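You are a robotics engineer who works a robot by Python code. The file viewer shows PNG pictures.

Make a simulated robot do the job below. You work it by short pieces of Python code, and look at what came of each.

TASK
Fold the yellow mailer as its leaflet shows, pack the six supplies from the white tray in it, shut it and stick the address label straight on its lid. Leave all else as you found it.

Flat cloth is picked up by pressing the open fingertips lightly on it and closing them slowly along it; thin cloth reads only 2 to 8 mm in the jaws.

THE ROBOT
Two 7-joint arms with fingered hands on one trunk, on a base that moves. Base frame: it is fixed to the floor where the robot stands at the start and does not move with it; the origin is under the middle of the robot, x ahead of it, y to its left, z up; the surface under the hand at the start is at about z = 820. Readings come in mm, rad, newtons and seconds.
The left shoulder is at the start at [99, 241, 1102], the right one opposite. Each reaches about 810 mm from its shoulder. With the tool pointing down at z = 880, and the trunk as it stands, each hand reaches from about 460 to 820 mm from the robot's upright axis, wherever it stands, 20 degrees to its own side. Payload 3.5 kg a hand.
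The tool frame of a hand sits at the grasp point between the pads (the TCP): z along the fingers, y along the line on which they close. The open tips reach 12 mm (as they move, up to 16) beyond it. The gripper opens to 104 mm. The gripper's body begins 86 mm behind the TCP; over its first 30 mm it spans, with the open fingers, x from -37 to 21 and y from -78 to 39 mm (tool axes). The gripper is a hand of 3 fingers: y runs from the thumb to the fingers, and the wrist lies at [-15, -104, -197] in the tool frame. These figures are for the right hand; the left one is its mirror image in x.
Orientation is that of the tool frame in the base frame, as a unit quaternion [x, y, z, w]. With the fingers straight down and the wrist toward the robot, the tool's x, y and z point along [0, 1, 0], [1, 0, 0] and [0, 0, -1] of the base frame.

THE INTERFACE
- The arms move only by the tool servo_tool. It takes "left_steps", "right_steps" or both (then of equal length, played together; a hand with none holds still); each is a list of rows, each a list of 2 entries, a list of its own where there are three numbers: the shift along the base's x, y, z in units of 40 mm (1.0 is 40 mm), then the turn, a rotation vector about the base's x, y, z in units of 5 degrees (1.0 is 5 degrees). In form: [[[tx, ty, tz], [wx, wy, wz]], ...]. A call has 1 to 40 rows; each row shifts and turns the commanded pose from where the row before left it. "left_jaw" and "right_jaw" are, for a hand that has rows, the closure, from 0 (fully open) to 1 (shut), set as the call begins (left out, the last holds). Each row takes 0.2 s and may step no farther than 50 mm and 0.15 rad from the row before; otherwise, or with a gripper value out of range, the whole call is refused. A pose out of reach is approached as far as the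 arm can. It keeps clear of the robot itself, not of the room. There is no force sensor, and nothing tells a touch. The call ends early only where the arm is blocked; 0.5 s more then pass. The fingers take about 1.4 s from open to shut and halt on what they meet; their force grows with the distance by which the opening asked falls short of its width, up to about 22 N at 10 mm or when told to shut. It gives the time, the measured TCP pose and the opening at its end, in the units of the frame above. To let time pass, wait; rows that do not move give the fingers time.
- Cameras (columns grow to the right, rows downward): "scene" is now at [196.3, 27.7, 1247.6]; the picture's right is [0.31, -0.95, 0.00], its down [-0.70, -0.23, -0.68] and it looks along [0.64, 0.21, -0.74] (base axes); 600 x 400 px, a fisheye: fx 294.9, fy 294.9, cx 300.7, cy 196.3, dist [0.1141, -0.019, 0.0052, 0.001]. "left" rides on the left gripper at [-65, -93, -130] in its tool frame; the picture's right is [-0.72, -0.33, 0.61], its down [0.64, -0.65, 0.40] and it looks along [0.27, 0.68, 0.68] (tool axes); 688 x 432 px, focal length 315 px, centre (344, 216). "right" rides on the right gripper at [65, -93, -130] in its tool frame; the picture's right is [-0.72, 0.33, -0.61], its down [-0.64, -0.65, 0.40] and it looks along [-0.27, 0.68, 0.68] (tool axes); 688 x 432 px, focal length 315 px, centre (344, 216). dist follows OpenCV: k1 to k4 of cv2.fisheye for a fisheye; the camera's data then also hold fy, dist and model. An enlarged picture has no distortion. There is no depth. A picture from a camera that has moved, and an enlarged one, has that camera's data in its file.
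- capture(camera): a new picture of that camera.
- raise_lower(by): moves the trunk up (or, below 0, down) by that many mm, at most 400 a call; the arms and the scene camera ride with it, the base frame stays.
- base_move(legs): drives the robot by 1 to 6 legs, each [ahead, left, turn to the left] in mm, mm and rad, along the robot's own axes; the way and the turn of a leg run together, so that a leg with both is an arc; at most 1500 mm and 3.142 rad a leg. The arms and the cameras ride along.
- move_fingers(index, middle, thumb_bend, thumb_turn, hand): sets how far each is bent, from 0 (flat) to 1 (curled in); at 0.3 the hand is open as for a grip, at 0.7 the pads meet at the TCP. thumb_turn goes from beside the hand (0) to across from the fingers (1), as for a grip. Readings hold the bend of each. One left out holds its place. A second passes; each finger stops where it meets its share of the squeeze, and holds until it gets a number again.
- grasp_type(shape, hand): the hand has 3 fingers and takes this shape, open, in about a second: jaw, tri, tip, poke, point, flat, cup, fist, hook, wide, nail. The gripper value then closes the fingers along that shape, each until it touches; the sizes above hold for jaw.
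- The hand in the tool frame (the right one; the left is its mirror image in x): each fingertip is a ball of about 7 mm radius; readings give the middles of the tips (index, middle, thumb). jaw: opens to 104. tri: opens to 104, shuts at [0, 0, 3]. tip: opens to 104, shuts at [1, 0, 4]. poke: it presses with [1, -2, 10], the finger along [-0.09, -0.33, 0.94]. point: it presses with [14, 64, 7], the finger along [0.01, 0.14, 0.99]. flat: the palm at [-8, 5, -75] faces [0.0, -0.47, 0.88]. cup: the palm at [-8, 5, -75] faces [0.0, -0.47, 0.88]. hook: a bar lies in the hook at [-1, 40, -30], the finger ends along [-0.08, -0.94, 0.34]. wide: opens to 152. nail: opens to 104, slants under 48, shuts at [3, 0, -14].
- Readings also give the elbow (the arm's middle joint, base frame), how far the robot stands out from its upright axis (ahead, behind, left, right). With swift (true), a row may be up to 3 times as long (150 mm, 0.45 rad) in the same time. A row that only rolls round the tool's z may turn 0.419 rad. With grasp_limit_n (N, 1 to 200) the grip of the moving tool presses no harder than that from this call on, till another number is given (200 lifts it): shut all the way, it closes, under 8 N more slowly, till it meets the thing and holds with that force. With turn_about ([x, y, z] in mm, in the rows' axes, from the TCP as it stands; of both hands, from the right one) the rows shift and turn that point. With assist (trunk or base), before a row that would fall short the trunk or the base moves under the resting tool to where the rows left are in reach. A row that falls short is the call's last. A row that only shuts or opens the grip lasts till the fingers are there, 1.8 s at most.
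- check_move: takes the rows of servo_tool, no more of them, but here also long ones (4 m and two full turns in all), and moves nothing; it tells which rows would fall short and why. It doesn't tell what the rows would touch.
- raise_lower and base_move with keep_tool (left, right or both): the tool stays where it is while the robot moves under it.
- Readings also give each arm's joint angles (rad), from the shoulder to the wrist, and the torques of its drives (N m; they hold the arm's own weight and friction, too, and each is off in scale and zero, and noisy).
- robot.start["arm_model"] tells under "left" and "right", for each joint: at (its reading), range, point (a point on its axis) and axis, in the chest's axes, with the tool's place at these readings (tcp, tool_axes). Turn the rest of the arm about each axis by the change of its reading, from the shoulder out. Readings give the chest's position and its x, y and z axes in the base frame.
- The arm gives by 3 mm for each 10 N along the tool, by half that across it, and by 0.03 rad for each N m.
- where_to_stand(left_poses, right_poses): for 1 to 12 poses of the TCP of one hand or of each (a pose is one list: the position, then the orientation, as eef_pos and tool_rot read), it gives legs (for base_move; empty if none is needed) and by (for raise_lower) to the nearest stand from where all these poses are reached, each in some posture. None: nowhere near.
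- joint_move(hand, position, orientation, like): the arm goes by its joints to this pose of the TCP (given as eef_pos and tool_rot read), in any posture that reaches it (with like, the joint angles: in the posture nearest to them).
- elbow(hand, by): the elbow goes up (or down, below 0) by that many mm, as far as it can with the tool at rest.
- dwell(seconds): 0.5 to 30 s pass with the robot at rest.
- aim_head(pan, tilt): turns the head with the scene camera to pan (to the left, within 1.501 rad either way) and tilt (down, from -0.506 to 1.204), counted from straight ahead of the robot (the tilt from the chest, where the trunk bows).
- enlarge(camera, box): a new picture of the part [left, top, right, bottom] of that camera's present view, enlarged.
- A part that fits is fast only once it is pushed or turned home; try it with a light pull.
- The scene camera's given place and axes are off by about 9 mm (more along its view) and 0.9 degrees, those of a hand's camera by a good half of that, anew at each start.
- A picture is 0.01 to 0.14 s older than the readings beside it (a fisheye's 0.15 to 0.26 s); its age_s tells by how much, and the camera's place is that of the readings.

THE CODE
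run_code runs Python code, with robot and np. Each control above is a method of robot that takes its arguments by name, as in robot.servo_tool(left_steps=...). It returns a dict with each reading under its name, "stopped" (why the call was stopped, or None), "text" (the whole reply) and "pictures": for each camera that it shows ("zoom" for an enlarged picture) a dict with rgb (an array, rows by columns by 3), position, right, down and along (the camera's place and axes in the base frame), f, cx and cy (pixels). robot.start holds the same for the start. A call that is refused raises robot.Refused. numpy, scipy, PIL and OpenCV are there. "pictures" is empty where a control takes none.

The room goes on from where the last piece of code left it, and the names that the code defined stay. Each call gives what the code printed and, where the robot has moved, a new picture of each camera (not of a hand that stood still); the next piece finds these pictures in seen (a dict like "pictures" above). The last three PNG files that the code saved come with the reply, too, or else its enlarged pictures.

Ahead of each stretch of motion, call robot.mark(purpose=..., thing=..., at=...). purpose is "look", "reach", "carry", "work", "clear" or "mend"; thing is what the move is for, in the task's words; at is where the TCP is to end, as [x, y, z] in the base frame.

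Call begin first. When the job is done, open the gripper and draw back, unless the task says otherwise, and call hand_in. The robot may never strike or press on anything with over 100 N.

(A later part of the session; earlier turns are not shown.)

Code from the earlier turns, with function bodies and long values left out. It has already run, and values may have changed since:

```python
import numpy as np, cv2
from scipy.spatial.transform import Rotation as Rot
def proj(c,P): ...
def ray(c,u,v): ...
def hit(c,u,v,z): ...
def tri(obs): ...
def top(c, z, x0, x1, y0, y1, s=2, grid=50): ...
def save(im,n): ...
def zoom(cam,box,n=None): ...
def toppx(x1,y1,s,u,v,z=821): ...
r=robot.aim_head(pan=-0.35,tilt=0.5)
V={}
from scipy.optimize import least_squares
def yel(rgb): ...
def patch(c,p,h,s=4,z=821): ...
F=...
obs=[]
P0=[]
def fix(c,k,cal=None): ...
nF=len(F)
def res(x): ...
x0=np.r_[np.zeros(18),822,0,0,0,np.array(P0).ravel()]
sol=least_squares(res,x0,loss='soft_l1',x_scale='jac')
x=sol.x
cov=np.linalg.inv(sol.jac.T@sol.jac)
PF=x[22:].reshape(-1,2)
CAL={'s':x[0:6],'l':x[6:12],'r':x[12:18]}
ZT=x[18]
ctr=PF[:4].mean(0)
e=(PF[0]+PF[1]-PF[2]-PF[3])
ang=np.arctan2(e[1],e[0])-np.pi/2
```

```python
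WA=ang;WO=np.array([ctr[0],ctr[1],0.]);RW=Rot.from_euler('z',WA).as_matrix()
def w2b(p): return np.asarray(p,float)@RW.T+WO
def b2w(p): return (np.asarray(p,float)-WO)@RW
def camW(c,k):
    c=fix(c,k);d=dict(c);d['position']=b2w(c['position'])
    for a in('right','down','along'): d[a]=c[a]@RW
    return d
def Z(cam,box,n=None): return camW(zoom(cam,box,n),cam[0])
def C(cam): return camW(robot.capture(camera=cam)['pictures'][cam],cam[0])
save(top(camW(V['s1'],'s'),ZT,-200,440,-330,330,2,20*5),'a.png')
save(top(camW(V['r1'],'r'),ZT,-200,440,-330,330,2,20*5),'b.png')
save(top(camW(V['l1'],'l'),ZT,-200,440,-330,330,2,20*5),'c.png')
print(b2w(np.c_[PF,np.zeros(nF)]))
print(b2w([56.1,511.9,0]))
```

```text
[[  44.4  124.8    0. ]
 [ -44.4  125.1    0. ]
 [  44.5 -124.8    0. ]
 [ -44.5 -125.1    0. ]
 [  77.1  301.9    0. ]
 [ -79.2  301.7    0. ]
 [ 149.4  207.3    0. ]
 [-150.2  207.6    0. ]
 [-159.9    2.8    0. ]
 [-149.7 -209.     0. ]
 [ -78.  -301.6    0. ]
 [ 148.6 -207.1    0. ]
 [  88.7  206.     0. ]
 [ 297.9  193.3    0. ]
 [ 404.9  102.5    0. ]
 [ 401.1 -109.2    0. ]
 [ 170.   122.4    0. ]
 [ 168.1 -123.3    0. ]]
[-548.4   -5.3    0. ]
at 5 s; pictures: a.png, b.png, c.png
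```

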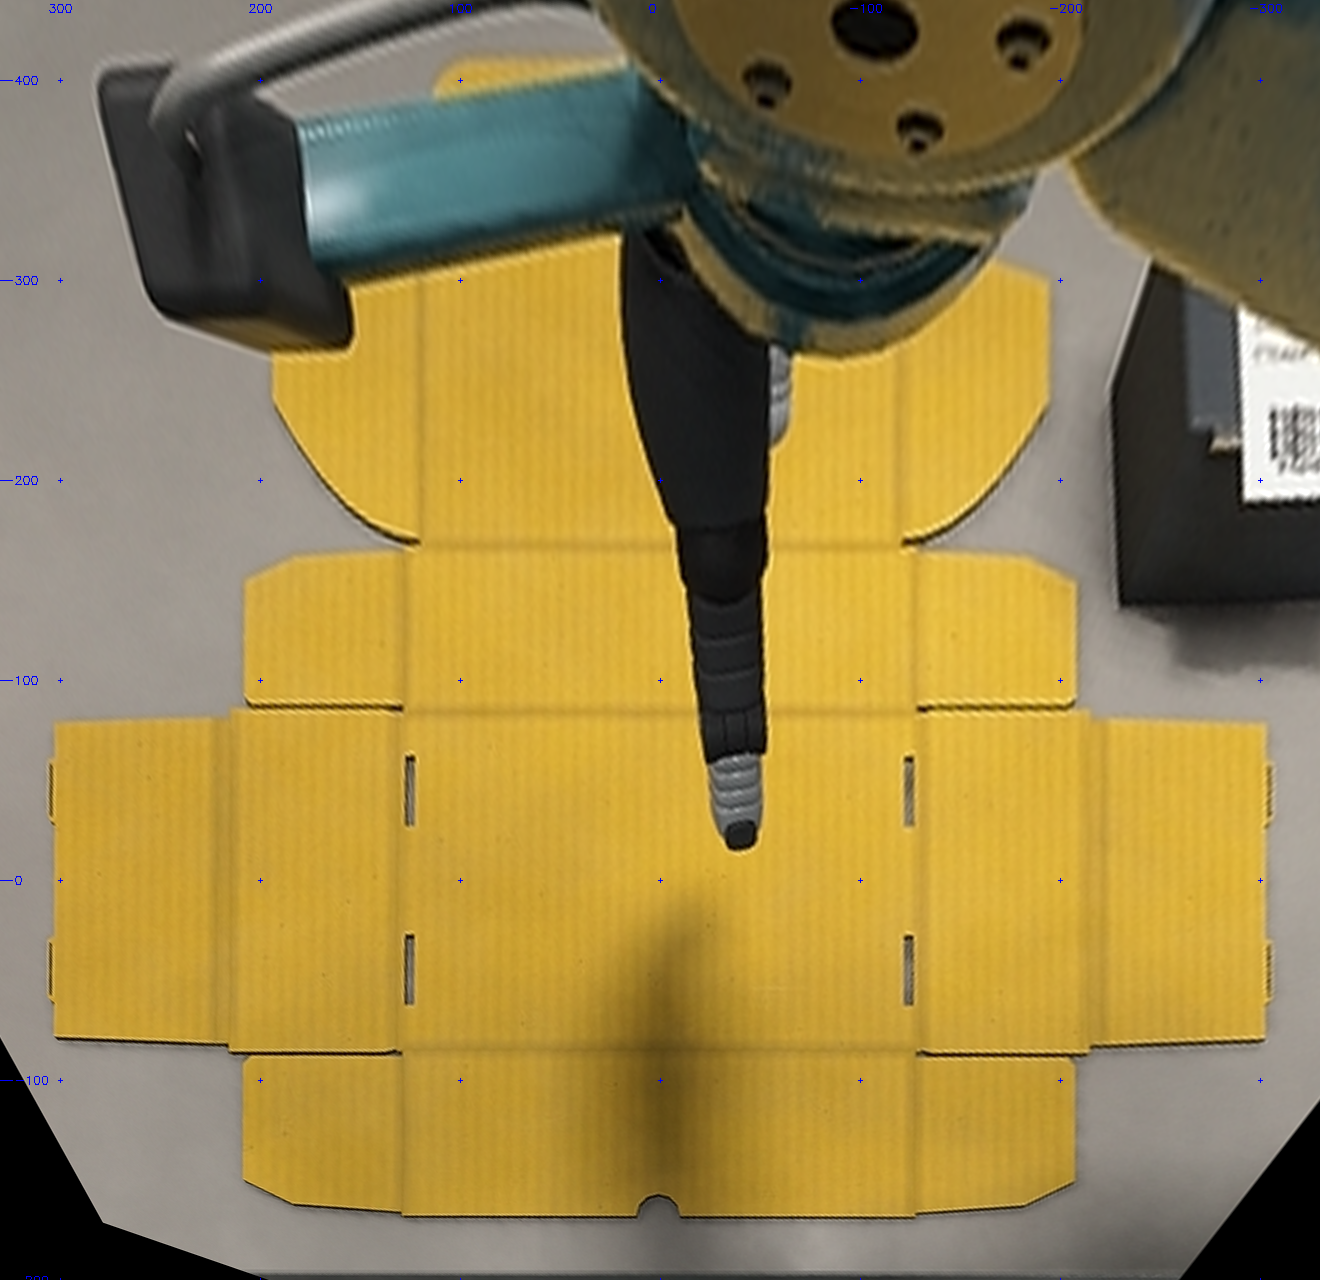

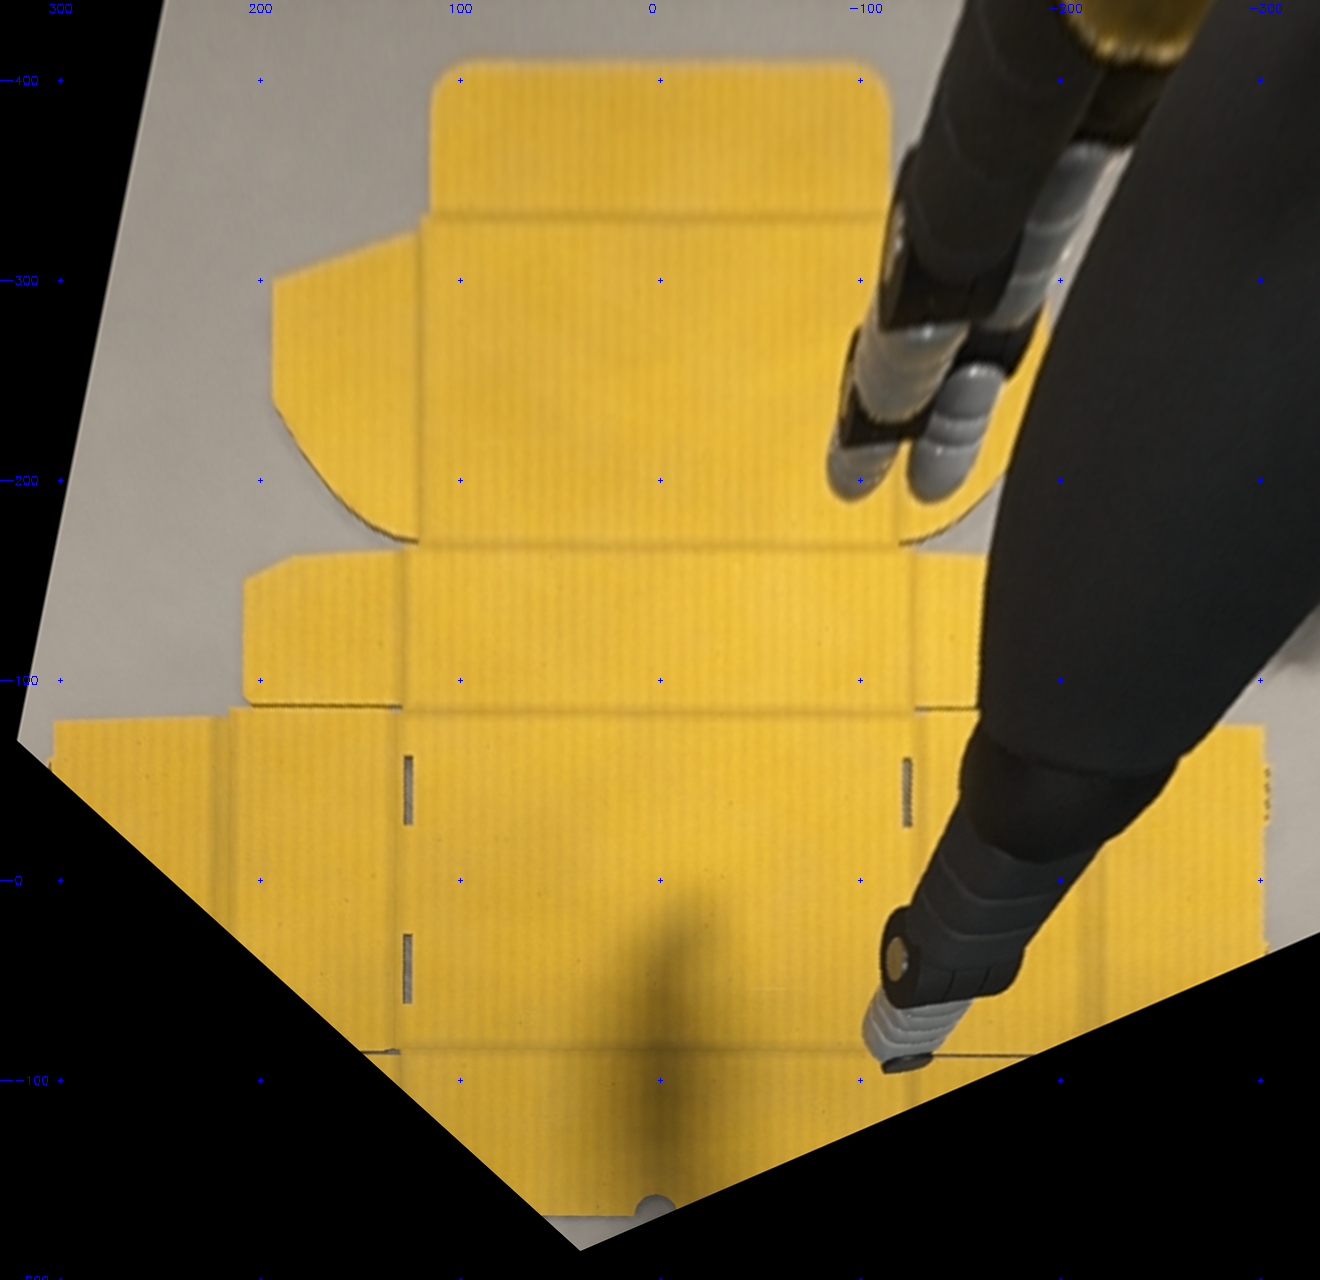

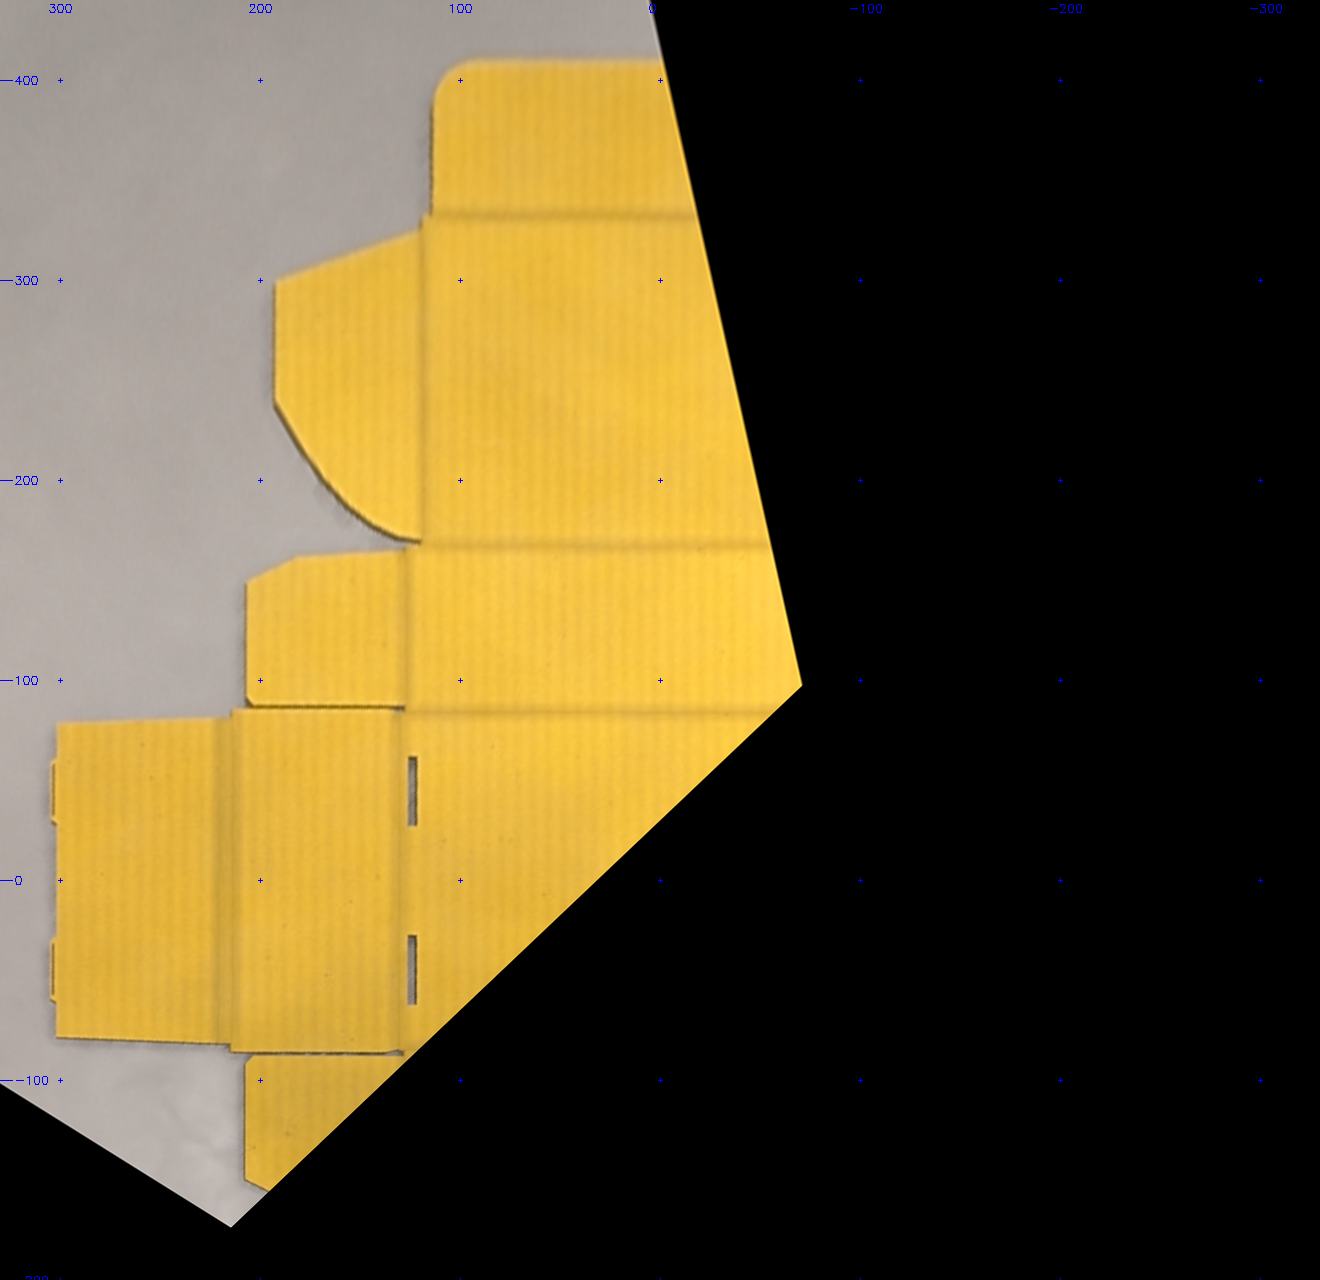

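```python
z=zoom('right',[225,340,340,420],'a.png')
z=zoom('right',[330,150,445,235],'b.png')
z=zoom('scene',[185,240,285,340],'c.png')
```

```text
at 5 s; pictures: a.png, b.png, c.png
```

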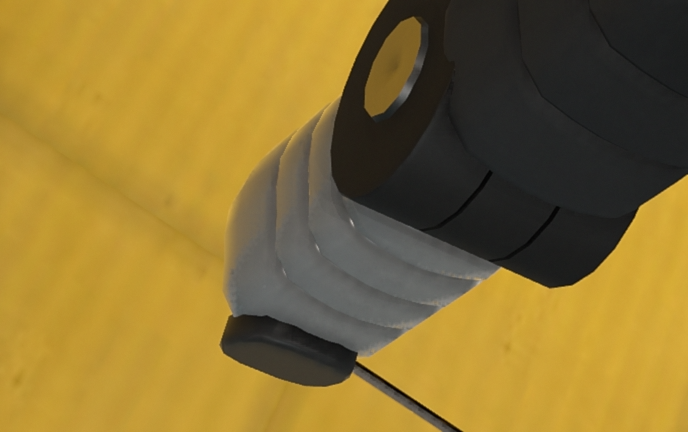

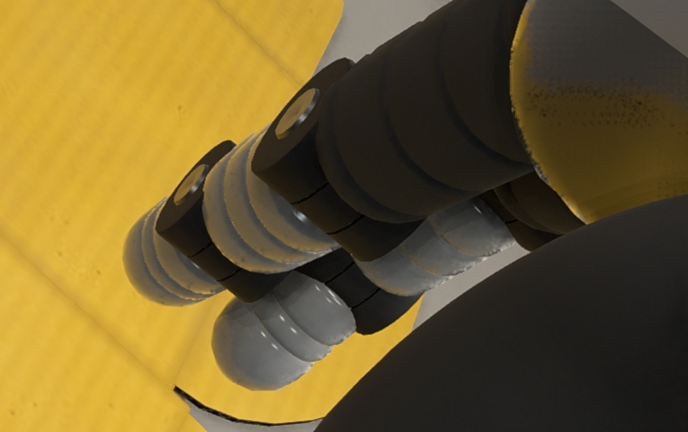

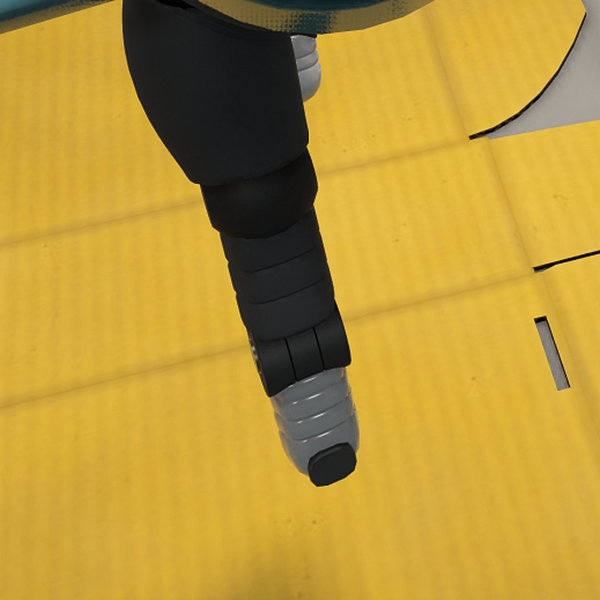

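```python
ST=dict(r)
def upd(r):
    global ST; ST=dict(ST); ST.update({k:v for k,v in r.items() if k!='pictures'}); return r
def pose(h):
    return b2w(ST[h+'_eef_pos']), RW.T@Rot.from_quat(ST[h+'_tool_rot']).as_matrix()
def camT(c,h):  # W camera -> tool frame camera
    p,R=pose(h);d=dict(c);d['position']=(c['position']-p)@R
    for a in('right','down','along'): d[a]=c[a]@R
    return d
def side(c,xp,y0,y1,z0,z1,s=5):
    ys=y0+np.arange(int((y1-y0)*s))/s; zs_=z0+np.arange(int((z1-z0)*s))/s
    Zz,Y=np.meshgrid(zs_,ys,indexing='ij')
    uv=np.nan_to_num(proj(c,np.stack([np.full_like(Y,xp),Y,Zz],-1)),nan=-10).astype(np.float32)
    im=cv2.remap(np.ascontiguousarray(c['rgb']),uv[...,0],uv[...,1],cv2.INTER_CUBIC)
    for zz in np.arange(np.ceil(z0/10)*10,z1,10):
        cv2.putText(im,str(int(zz)),(2,int((zz-z0)*s)+4),0,0.4,(0,0,255),1)
        for yy in np.arange(np.ceil(y0/10)*10,y1,10): cv2.drawMarker(im,(int((yy-y0)*s),int((zz-z0)*s)),(0,0,255),cv2.MARKER_CROSS,4,1)
    for yy in np.arange(np.ceil(y0/20)*20,y1,20): cv2.putText(im,str(int(yy)),(int((yy-y0)*s)-10,10),0,0.4,(0,0,255),1)
    return im
cr=camT(camW(zoom('right',[200,100,600,432]),'r'),'right')
print(cr['position'],proj(cr,np.array(ST['right_fingertips'])))
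im=cr['rgb'].copy()
for t in ST['right_fingertips']:
    u=proj(cr,np.array(t));cv2.circle(im,tuple(int(a) for a in u),int(cr['f']*7/((t-cr['position'])@cr['along'])),(255,0,0),1)
save(im,'a.png')
save(side(cr,5,-100,100,-100,25),'b.png')
AM=robot.start['arm_model']
def fk(h,q,full=False):
    m=AM[h];R=np.eye(3);t=np.zeros(3);pts=[];ax=[]
    for i in range(7):
        p=np.array(m['point'][i]);a=np.array(m['axis'][i]);a=a/np.linalg.norm(a)
        pts.append(R@p+t);ax.append(R@a)
        Ri=Rot.from_rotvec(a*(q[i]-m['at'][i])).as_matrix()
        t=R@(p-Ri@p)+t;R=R@Ri
    P=R@np.array(m['tcp'])+t;Rt=R@np.array(m['tool_axes']).T
    Rc=RW.T@np.array(ST['chest axes']).T;pc=b2w(ST['chest position'])
    if full: return Rc@P+pc,Rc@Rt,np.array(pts)@Rc.T+pc,np.array(ax)@Rc.T
    return Rc@P+pc,Rc@Rt
for h in('left','right'):
    print(pose(h)[0],fk(h,ST[h+'_joint angles'],True)[::2])
```

```text
[  62.3  -96.6 -130.7] [[288.9 129.5]
 [310.6 152.3]
 [195.1 367. ]]
[-116.7  367.4 1110. ] (array([-118.6,  366.8, 1109.1]), array([[-452.4,  168.7, 1100.7],
       [-453.4,  235.7, 1100.7],
       [-421.3,  319.4, 1088.5],
       [-330. ,  511.9, 1083.5],
       [-284.3,  484.4, 1160.4],
       [-223.4,  380.3, 1306.2],
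       [-190.2,  380.8, 1262.3]]))
[ -64.4  -37.3 1017.1] (array([ -66.2,  -37.7, 1015.2]), array([[-447.5, -178.3, 1100.7],
       [-446.6, -245.3, 1100.7],
       [-360.1, -271.1, 1095.2],
       [-149.9, -306.9, 1094.8],
       [-137.3, -223.3, 1135.2],
       [-170.4,  -53.7, 1212.5],
       [-137.3,  -53.4, 1168.6]]))
at 5 s; pictures: a.png, b.png
```

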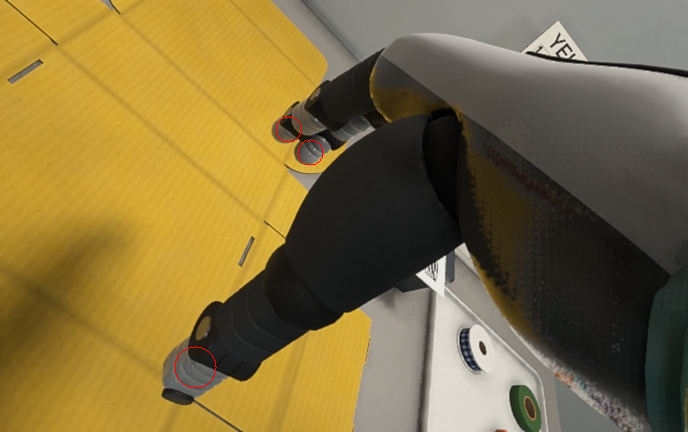

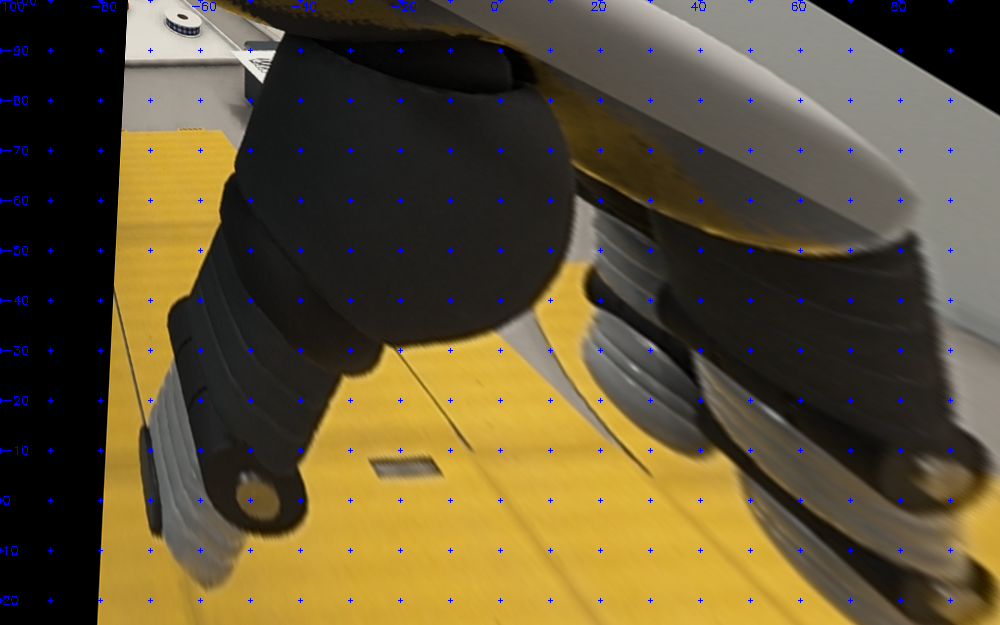

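```python
R0=np.array([[0,1,0],[1,0,0],[0,0,-1.]]).T
def Rx(a): return Rot.from_euler('x',a,degrees=True).as_matrix()
def Ry(a): return Rot.from_euler('y',a,degrees=True).as_matrix()
def Rz(a): return Rot.from_euler('z',a,degrees=True).as_matrix()
def ori(yaw=0,tilt=0,roll=0):
    # yaw: heading of tool y ; tilt>0: fingers point toward tool-y heading ; roll>0: fingers point to the left of heading
    return Rz(yaw)@Rx(roll)@Ry(-tilt)@R0
CMD={h:pose(h) for h in('left','right')}
def interp(start,wps,step=25,rstep=0.10):
    out=[];p0,R_0=start
    for w in wps:
        p,R=np.asarray(w[0],float),w[1]; st=w[2] if len(w)>2 else step
        rv=Rot.from_matrix(R@R_0.T).as_rotvec()
        n=max(1,int(np.ceil(np.linalg.norm(p-p0)/st-1e-6)),int(np.ceil(np.linalg.norm(rv)/rstep-1e-6)))
        for i in range(1,n+1): out.append((p0+(p-p0)*i/n,Rot.from_rotvec(rv*i/n).as_matrix()@R_0))
        p0,R_0=p,R
    return out
def rows(start,path):
    o=[];p0,R_0=start
    for p,R in path:
        o.append([(RW@(p-p0)/40).tolist(),(RW@Rot.from_matrix(R@R_0.T).as_rotvec()/np.radians(5)).tolist()]);p0,R_0=p,R
    return o
def chk(h,wps,start=None):
    st=CMD[h];return robot.check_move(**{h+'_steps':rows(st,[(np.asarray(w[0],float),w[1]) for w in wps])})
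def ik(h,p,R,q0=None,w=0.02):
    rg=np.array(AM[h]['range']);q0=np.clip(np.array(ST[h+'_joint angles'] if q0 is None else q0),rg[:,0]+1e-3,rg[:,1]-1e-3)
    def f(q):
        P,Rt=fk(h,q);return np.r_[(P-p)/10,Rot.from_matrix(Rt@R.T).as_rotvec()*20,w*(q-q0),0.1*((q-rg.mean(1))/(np.ptp(rg,axis=1)/2))**4]
    s=least_squares(f,q0,bounds=(rg[:,0],rg[:,1]));return s.x,np.linalg.norm(s.fun[:6])
for yaw in(0,20):
  for tilt in(10,25,40):
    R=ori(yaw,tilt);p=np.array([-175,-100,832.])-R@[0,-17,-5]
    q,e=ik('right',p,R);print(yaw,tilt,q.round(2).tolist(),round(e,2),fk('right',q,True)[2][[3,5]].round().tolist())
    print('   ',chk('right',[(p,R)])['text'])
```

```text
0 10 [1.7, 0.45, -1.95, 2.51, 0.5, -1.86, 2.09] 1.1 [[-164.0, -348.0, 1063.0], [-286.0, -103.0, 1005.0]]
    right hand would fall short: row 1 (row 1: joint 4 at its end (1 is at the shoulder); short by 49.0 mm and 0.035 rad; the last pose is in reach with the trunk moved by 50.0 mm; with assist the robot looks for a place from which the rows are in reach)
right fingertips at the last pose, as now bent (base frame): [[447.0, 275.0, 837.0], [442.0, 258.0, 836.0], [336.0, 309.0, 817.0]]
0 25 [-0.01, 0.11, -0.82, 2.51, -0.84, -1.39, 0.57] 1.58 [[-497.0, -259.0, 802.0], [-331.0, -97.0, 959.0]]
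    right hand would fall short: row 1 (row 1: joint 4 at its end (1 is at the shoulder); short by 86.0 mm and 0.175 rad; the last pose is in reach with the trunk moved by 50.0 mm; with assist the robot looks for a place from which the rows are in reach)
right fingertips at the last pose, as now bent (base frame): [[443.0, 276.0, 856.0], [438.0, 260.0, 856.0], [341.0, 307.0, 808.0]]
0 40 [0.09, 0.44, -1.06, 2.51, -1.07, -1.34, 0.99] 0.02 [[-469.0, -353.0, 818.0], [-366.0, -115.0, 923.0]]
    right hand would fall short: row 1 (row 1: joint 4 at its end (1 is at the shoulder); short by 106.0 mm and 0.349 rad; the last pose is in reach with the trunk moved by 100.0 mm; with assist the robot looks for a place from which the rows are in reach)
right fingertips at the last pose, as now bent (base frame): [[435.0, 279.0, 874.0], [430.0, 263.0, 874.0], [348.0, 305.0, 799.0]]
20 10 [0.67, 0.53, -0.92, 2.51, 0.18, -1.72, 0.82] 2.19 [[-312.0, -376.0, 863.0], [-259.0, -141.0, 1006.0]]
    right hand would fall short: row 1 (row 1: joint 4 at its end (1 is at the shoulder); short by 70.0 mm and 0.122 rad; the last pose is in reach with the trunk moved by 50.0 mm; with assist the robot looks for a place from which the rows are in reach)
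right fingertips at the last pose, as now bent (base frame): [[449.0, 301.0, 837.0], [450.0, 284.0, 836.0], [334.0, 295.0, 817.0]]
20 25 [-0.08, 0.17, -0.54, 2.51, -0.27, -1.08, 0.22] 3.7 [[-513.0, -284.0, 808.0], [-305.0, -150.0, 939.0]]
    right hand would fall short: row 1 (row 1: joint 4 at its end (1 is at the shoulder); short by 103.0 mm and 0.279 rad; the last pose is in reach with the trunk moved by 50.0 mm; with assist the robot looks for a place from which the rows are in reach)
right fingertips at the last pose, as now bent (base frame): [[445.0, 301.0, 856.0], [447.0, 284.0, 856.0], [339.0, 295.0, 808.0]]
20 40 [-0.38, 0.19, -0.42, 2.51, -0.29, -0.5, 0.19] 1.79 [[-594.0, -293.0, 840.0], [-347.0, -175.0, 900.0]]
    right hand would fall short: row 1 (row 1: joint 4 at its end (1 is at the shoulder); short by 122.0 mm and 0.436 rad; the last pose is in reach with the trunk moved by 50.0 mm; with assist the robot looks for a place from which the rows are in reach)
right fingertips at the last pose, as now bent (base frame): [[437.0, 301.0, 874.0], [438.0, 284.0, 874.0], [346.0, 295.0, 799.0]]
at 5 s; pictures: scene
```

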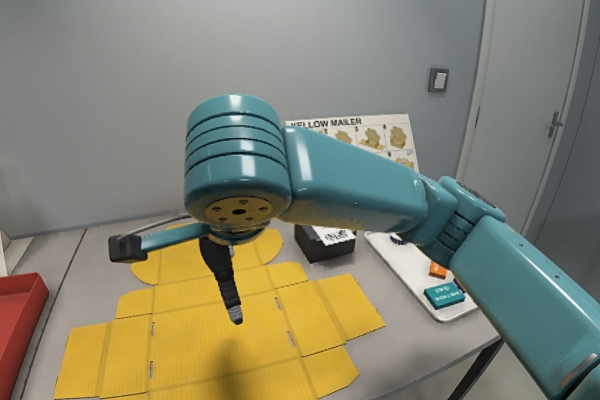

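```python
def status(hs=('left','right')):
    for h in hs:
        p,R=pose(h);c=CMD[h]
        print(h,'p',p.round(1).tolist(),'err',(p-c[0]).round(1).tolist(),np.degrees(Rot.from_matrix(R@c[1].T).as_rotvec()).round(1).tolist(),'w',ST[h+'_width'],'bend',ST[h+'_bend'])
        print('   tipsW',(np.array(ST[h+'_fingertips'])@R.T+p).round(1).tolist(),'tipsT',ST[h+'_fingertips'] if isinstance(ST[h+'_fingertips'],list) else np.array(ST[h+'_fingertips']).tolist())
        print('   q',np.round(ST[h+'_joint angles'],2).tolist(),'tq',np.round(ST[h+'_joint torques'],2).tolist(),'elb',b2w(ST[h+'_elbow']).round().tolist())
def go(L=None,R=None,step=30,rstep=0.12,lj=None,rj=None,raw=False,quiet=False,**kw):
    P={}
    if L is not None: P['left']=L if raw else interp(CMD['left'],L,step,rstep)
    if R is not None: P['right']=R if raw else interp(CMD['right'],R,step,rstep)
    n=max(len(p) for p in P.values())
    for h in P: P[h]=list(P[h])+[P[h][-1]]*(n-len(P[h]))
    for i in range(0,n,40):
        a={h+'_steps':rows(CMD[h],P[h][i:i+40]) for h in P}
        if lj is not None and i==0:a['left_jaw']=lj
        if rj is not None and i==0:a['right_jaw']=rj
        r=upd(robot.servo_tool(**a,**kw))
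        for h in P: CMD[h]=P[h][i:i+40][-1]
        if r['stopped']:
            print('STOPPED',r['stopped']);print(r['text'][:600])
            for h in P: CMD[h]=pose(h)
            break
    if not quiet: status(tuple(P))
    return r
def mark(purpose,thing,p): robot.mark(purpose=purpose,thing=thing,at=[float(a) for a in w2b(p)])
mark('reach','yellow mailer',[-185,-100,862])
r=upd(robot.raise_lower(by=110,keep_tool='both'));print(r['stopped'],r['chest position'],r['chest axes']);status()
CMD={h:pose(h) for h in('left','right')}
print(chk('right',[([-120,-70,940],ori(0,15)),([-175,-100,862],ori(0,25)),([-160,-100,832],ori(0,25))])['text'])
print(chk('left',[([-30,170,960],ori(-50)),([15,50,850],ori(-75))])['text'])
```

```text
None [96.9, 497.0, 1215.0] [[0.9369, -0.3285, -0.1193], [0.3309, 0.9437, 0.0], [0.1126, -0.0395, 0.9929]]
left p [-116.8, 367.3, 1109.4] err [-0.1, -0.1, -0.6] [0.0, 0.0, 0.0] w 103.9 bend [0.3, 0.3, 0.3, 0.97]
   tipsW [[-58.0, 361.6, 1106.3], [-58.0, 380.0, 1105.4], [-176.4, 365.6, 1106.9]] tipsT [[-6.5, 58.7, 3.1], [11.9, 59.0, 4.0], [-0.9, -59.6, 2.5]]
   q [0.85, 1.33, -0.27, 2.19, 1.27, -1.57, 0.66] tq [5.03, 4.61, 7.32, 0.56, -0.09, 0.46, 0.09] elb [-417.0, 528.0, 1172.0]
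right p [-64.9, -36.1, 1015.5] err [-0.4, 1.2, -1.6] [0.0, 0.0, 0.0] w 103.8 bend [0.3, 0.3, 0.3, 0.97]
   tipsW [[-6.2, -28.2, 1013.1], [-5.7, -45.8, 1011.5], [-124.0, -36.6, 1013.2]] tipsT [[7.0, 58.8, 2.4], [-10.6, 59.0, 4.0], [0.4, -59.1, 2.3]]
   q [1.46, 0.37, -1.33, 1.98, 0.78, -1.75, 1.43] tq [12.99, 0.44, 6.2, 1.19, -0.5, 0.07, 0.08] elb [-196.0, -320.0, 1156.0]
every row is in reach
right fingertips at the last pose, as now bent (base frame): [[441.0, 276.0, 855.0], [436.0, 259.0, 855.0], [339.0, 307.0, 806.0]]
every row is in reach
left fingertips at the last pose, as now bent (base frame): [[593.0, 313.0, 847.0], [610.0, 310.0, 846.0], [609.0, 429.0, 848.0]]
at 7 s; pictures: scene
```

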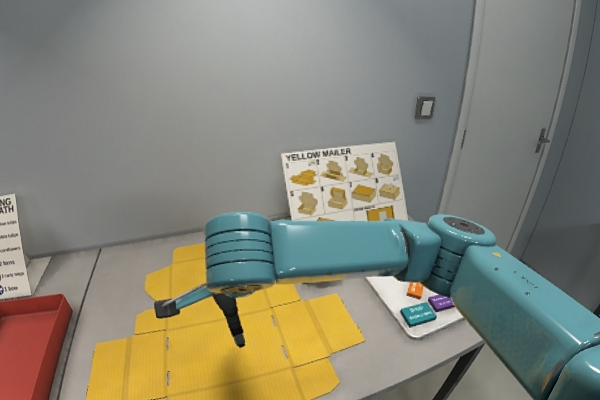

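```python
z=zoom('scene',[275,125,415,245],'a.png')
z=zoom('scene',[278,140,360,222]);save(cv2.resize(z['rgb'],None,fx=2,fy=2,interpolation=cv2.INTER_CUBIC),'b.png')
z=zoom('scene',[330,135,412,217]);save(cv2.resize(z['rgb'],None,fx=2,fy=2,interpolation=cv2.INTER_CUBIC),'c.png')
```

```text
at 7 s; pictures: a.png, b.png, c.png
```

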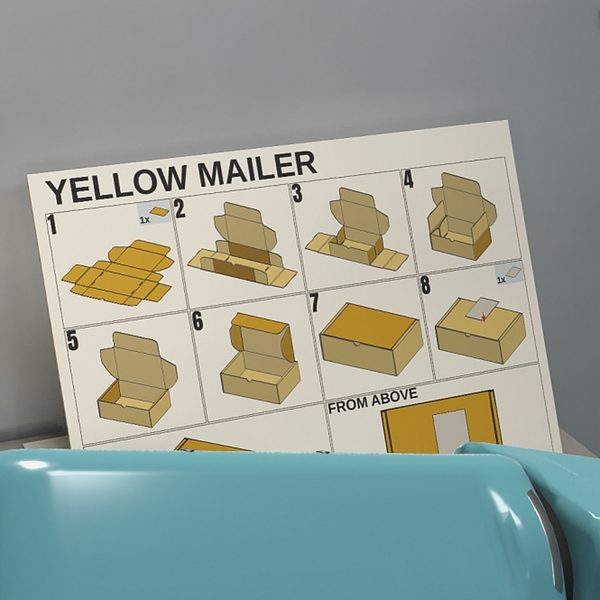

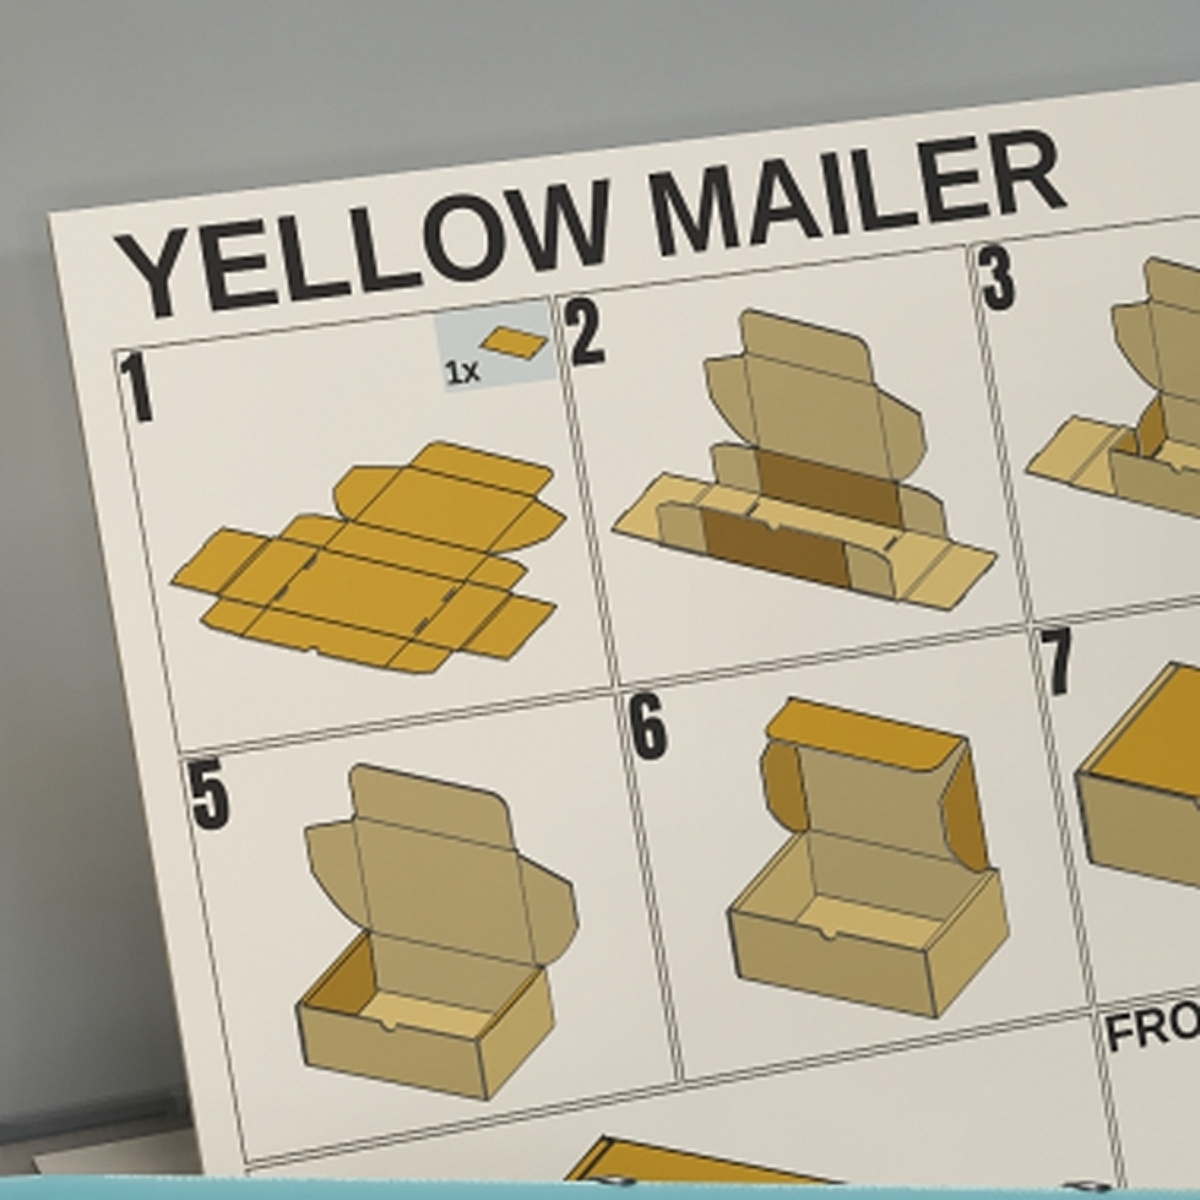

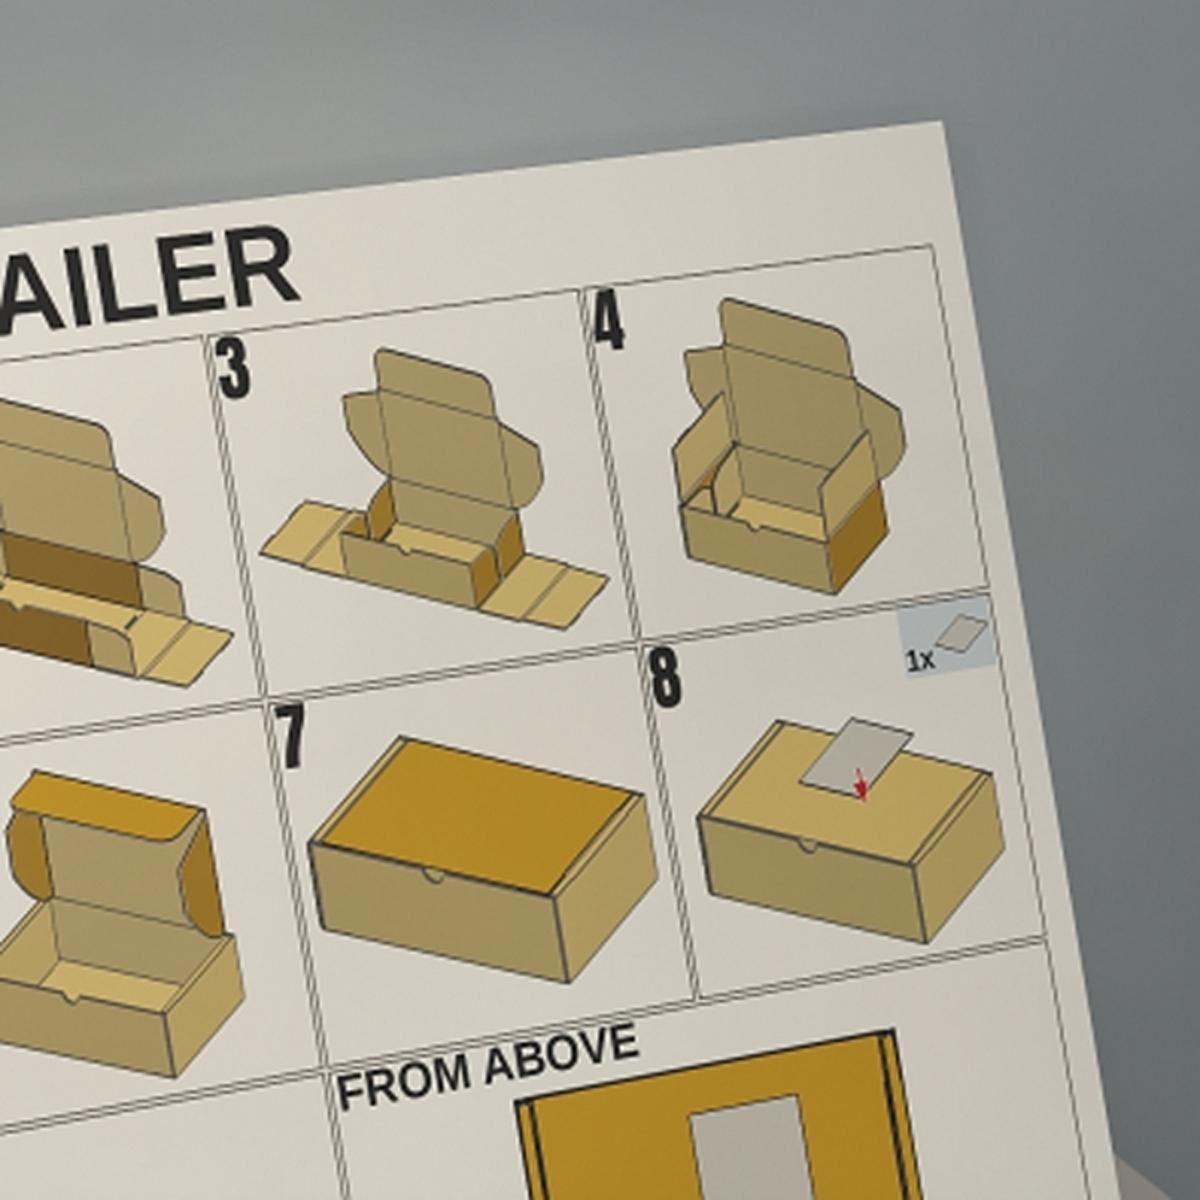

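```python
mark('reach','yellow mailer',[-165,-90,855])
upd(robot.grasp_type(shape='nail',hand='right'))
Lp=interp(CMD['left'],[([-40,190,980],ori(-45)),([15,50,845],ori(-75))],35,0.13)
Rp=interp(CMD['right'],[([-130,-70,930],ori(0,15)),([-165,-90,855],ori(0,25))],20,0.13)
r=go(L=Lp,R=Rp,raw=True,lj=1.0,rj=0.75)
r=upd(robot.aim_head(pan=0,tilt=1.0))
```

```text
left p [15.6, 49.5, 844.2] err [0.6, -0.5, -0.8] [0.0, 0.3, -0.0] w 20.1 bend [0.64, 0.64, 0.6, 1.0]
   tipsW [[12.9, 35.1, 839.7], [30.2, 38.4, 839.8], [10.8, 68.4, 840.5]] tipsT [[-6.3, 13.2, 4.5], [11.3, 14.5, 4.3], [0.3, -19.5, 3.7]]
   q [1.03, 0.24, -0.88, 1.08, 1.24, -1.17, -0.82] tq [9.36, -0.42, 5.41, 4.62, 0.29, 0.46, 0.11] elb [-241.0, 289.0, 1046.0]
right p [-165.1, -89.8, 856.7] err [-0.1, 0.2, 1.7] [-0.2, -0.1, -0.0] w 26.6 bend [0.71, 0.93, 0.5, 1.0]
   tipsW [[-152.7, -88.6, 878.0], [-188.2, -99.1, 897.7], [-191.1, -88.4, 860.7]] tipsT [[1.1, 20.3, -14.0], [-9.5, -3.5, -46.9], [1.4, -21.8, -14.6]]
   q [1.09, 0.51, -1.98, 2.27, -0.31, -1.85, 1.87] tq [9.0, 0.58, 3.98, 3.54, -0.65, -0.08, 0.07] elb [-259.0, -361.0, 1047.0]
at 13 s; pictures: scene, right, left
```

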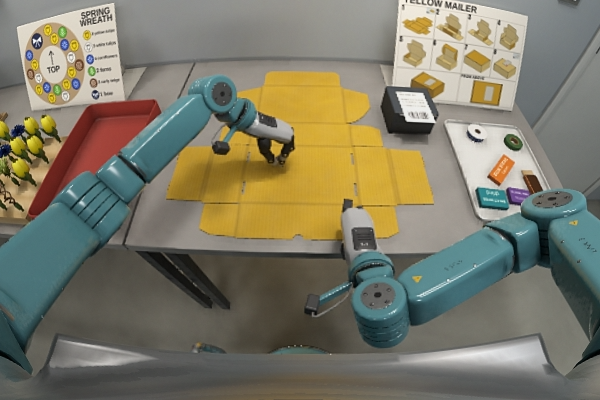

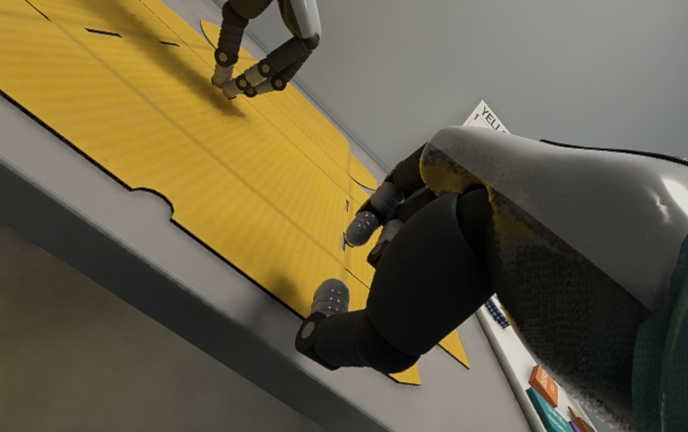

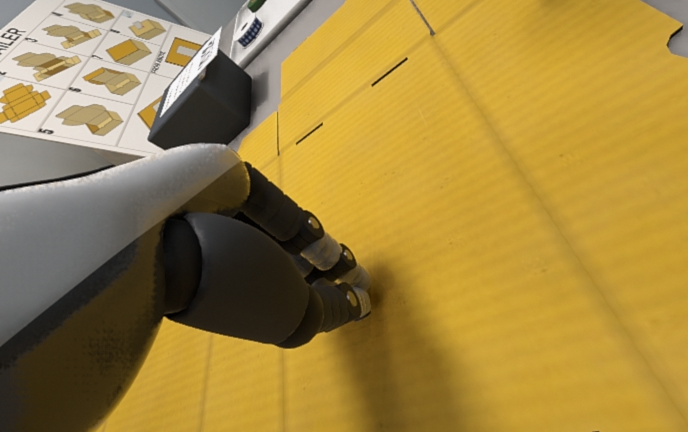

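```python
r=upd(robot.dwell(seconds=0.5)) if False else None
V['S2']=seen['scene']
zz=zoom('right',[270,190,440,380],'a.png');V['r2t']=zz
V['r2l']=zoom('right',[190,0,340,110],'b.png')
z=zoom('scene',[380,0,540,120],'c.png')
V['s2']=zoom('scene',[160,50,440,260]);V['r2']=zoom('right',[0,0,400,260]);V['l2']=zoom('left',[250,0,688,280])
V['s2tray']=zoom('scene',[430,110,560,230])
c=camT(camW(zz,'r'),'right');print(c['position'],proj(c,np.array(ST['right_fingertips'])),ST['right_fingertips'],ST['left_fingertips'])
```

```text
[  61.4  -98.6 -129.9] [[365.8  95.9]
 [479.7 150.4]
 [308.3 234.4]] [[1.1, 20.3, -14.0], [-9.5, -3.5, -46.9], [1.4, -21.8, -14.6]] [[-6.2, 3.5, 3.5], [10.6, 2.9, 3.1], [0.3, -6.8, 2.3]]
at 13 s; pictures: a.png, b.png, c.png
```

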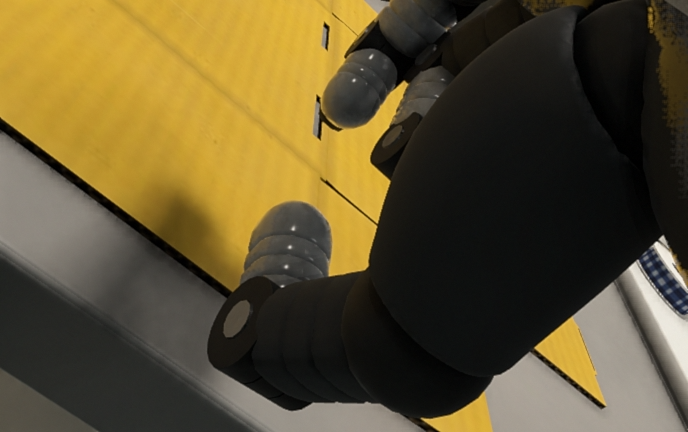

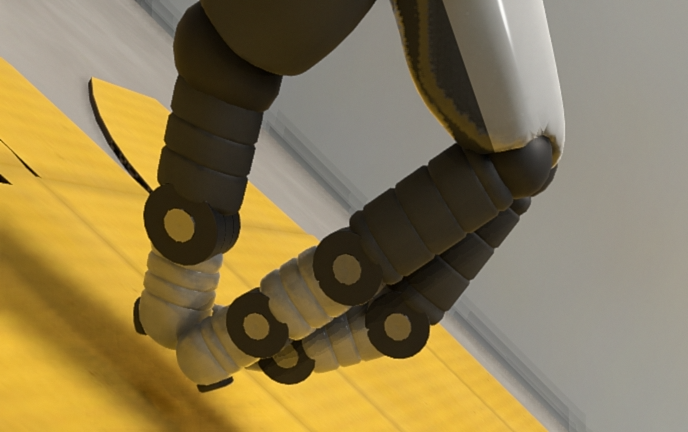

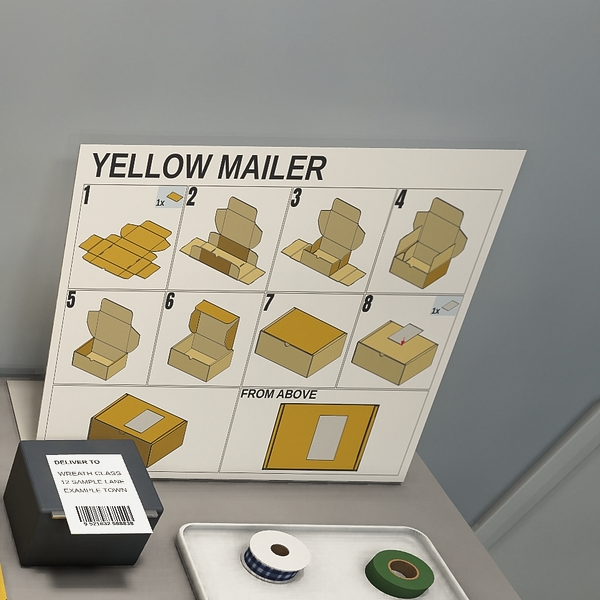

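```python
# add new views by template matching against the blank features
for kk in['s2','r2','l2']:
    cW=fix(V[kk],kk[0]);line=[]
    for i,(k,u,v) in enumerate(F):
        p=np.array([1000-v/1.5,700-u/1.5]);T,_=patch(V[k],p,20 if i<4 else 14);hT=(T.shape[0]-1)/8
        I,_=patch(cW,PF[i],hT+10,z=ZT)
        m=cv2.matchTemplate(I,T,cv2.TM_CCOEFF_NORMED); _,mx,_,loc=cv2.minMaxLoc(m)
        sub=I[loc[1]:loc[1]+T.shape[0],loc[0]:loc[0]+T.shape[1]]
        if mx>(0.8 if i<4 else 0.95) and sub.min()>-0.1 and 0<min(loc) and max(loc)<m.shape[0]-1:
            q=np.array([PF[i][0]+10-loc[1]/4,PF[i][1]+10-loc[0]/4,ZT]);obs.append((kk,i,proj(cW,q)));line.append((i,round(mx,2),(q[:2]-PF[i]).round(1).tolist()))
    print(kk,line)
def tipsW(h): p,R=pose(h);return np.array(ST[h+'_fingertips'])@R.T+p
TO=[('r2t',w2b(tipsW('right')[2]),(291,240),2.),('r2t',w2b(tipsW('right')[0]),(351,99),2.),('r2l',w2b(tipsW('left')[2]),(172,316),3.),('r2l',w2b(tipsW('left')[0]),(208,353),3.)]
V['l2t']=zoom('left',[280,220,400,350],'a.png')
V['s2t']=zoom('scene',[235,110,315,190],'b.png')
print(proj(camW(V['l2t'],'l'),tipsW('left')),proj(camW(V['s2t'],'s'),tipsW('left')))
c=camT(camW(V['r2l'],'r'),'left');save(side(c,-8,-60,90,-100,25,6),'c.png')
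```

```text
s2 [(0, 0.93, [0.5, 2.5]), (1, 0.99, [1.0, 2.0]), (2, 0.99, [1.0, 2.5]), (3, 1.0, [0.8, 2.0]), (5, 1.0, [0.8, 2.2]), (6, 0.99, [-0.8, 3.5]), (7, 1.0, [0.5, 2.2]), (8, 0.99, [0.5, 1.8]), (9, 1.0, [1.0, 2.0]), (10, 1.0, [1.0, 2.8]), (11, 1.0, [0.8, 3.5]), (13, 0.99, [0.0, 0.5]), (14, 1.0, [-1.5, 4.5]), (15, 0.99, [-1.2, 5.0]), (17, 0.98, [0.8, 4.8])]
r2 [(0, 0.91, [-9.8, 0.8]), (1, 0.98, [-6.0, 0.0]), (8, 0.98, [-2.2, 2.5])]
l2 [(2, 0.96, [5.0, 1.0]), (3, 0.95, [4.2, 0.0])]
[[407.2 177.1]
 [331.6 240.6]
 [396.  251.7]] [[353.3 409.5]
 [340.3 368.8]
 [316.4 397.4]]
at 13 s; pictures: a.png, b.png, c.png
```

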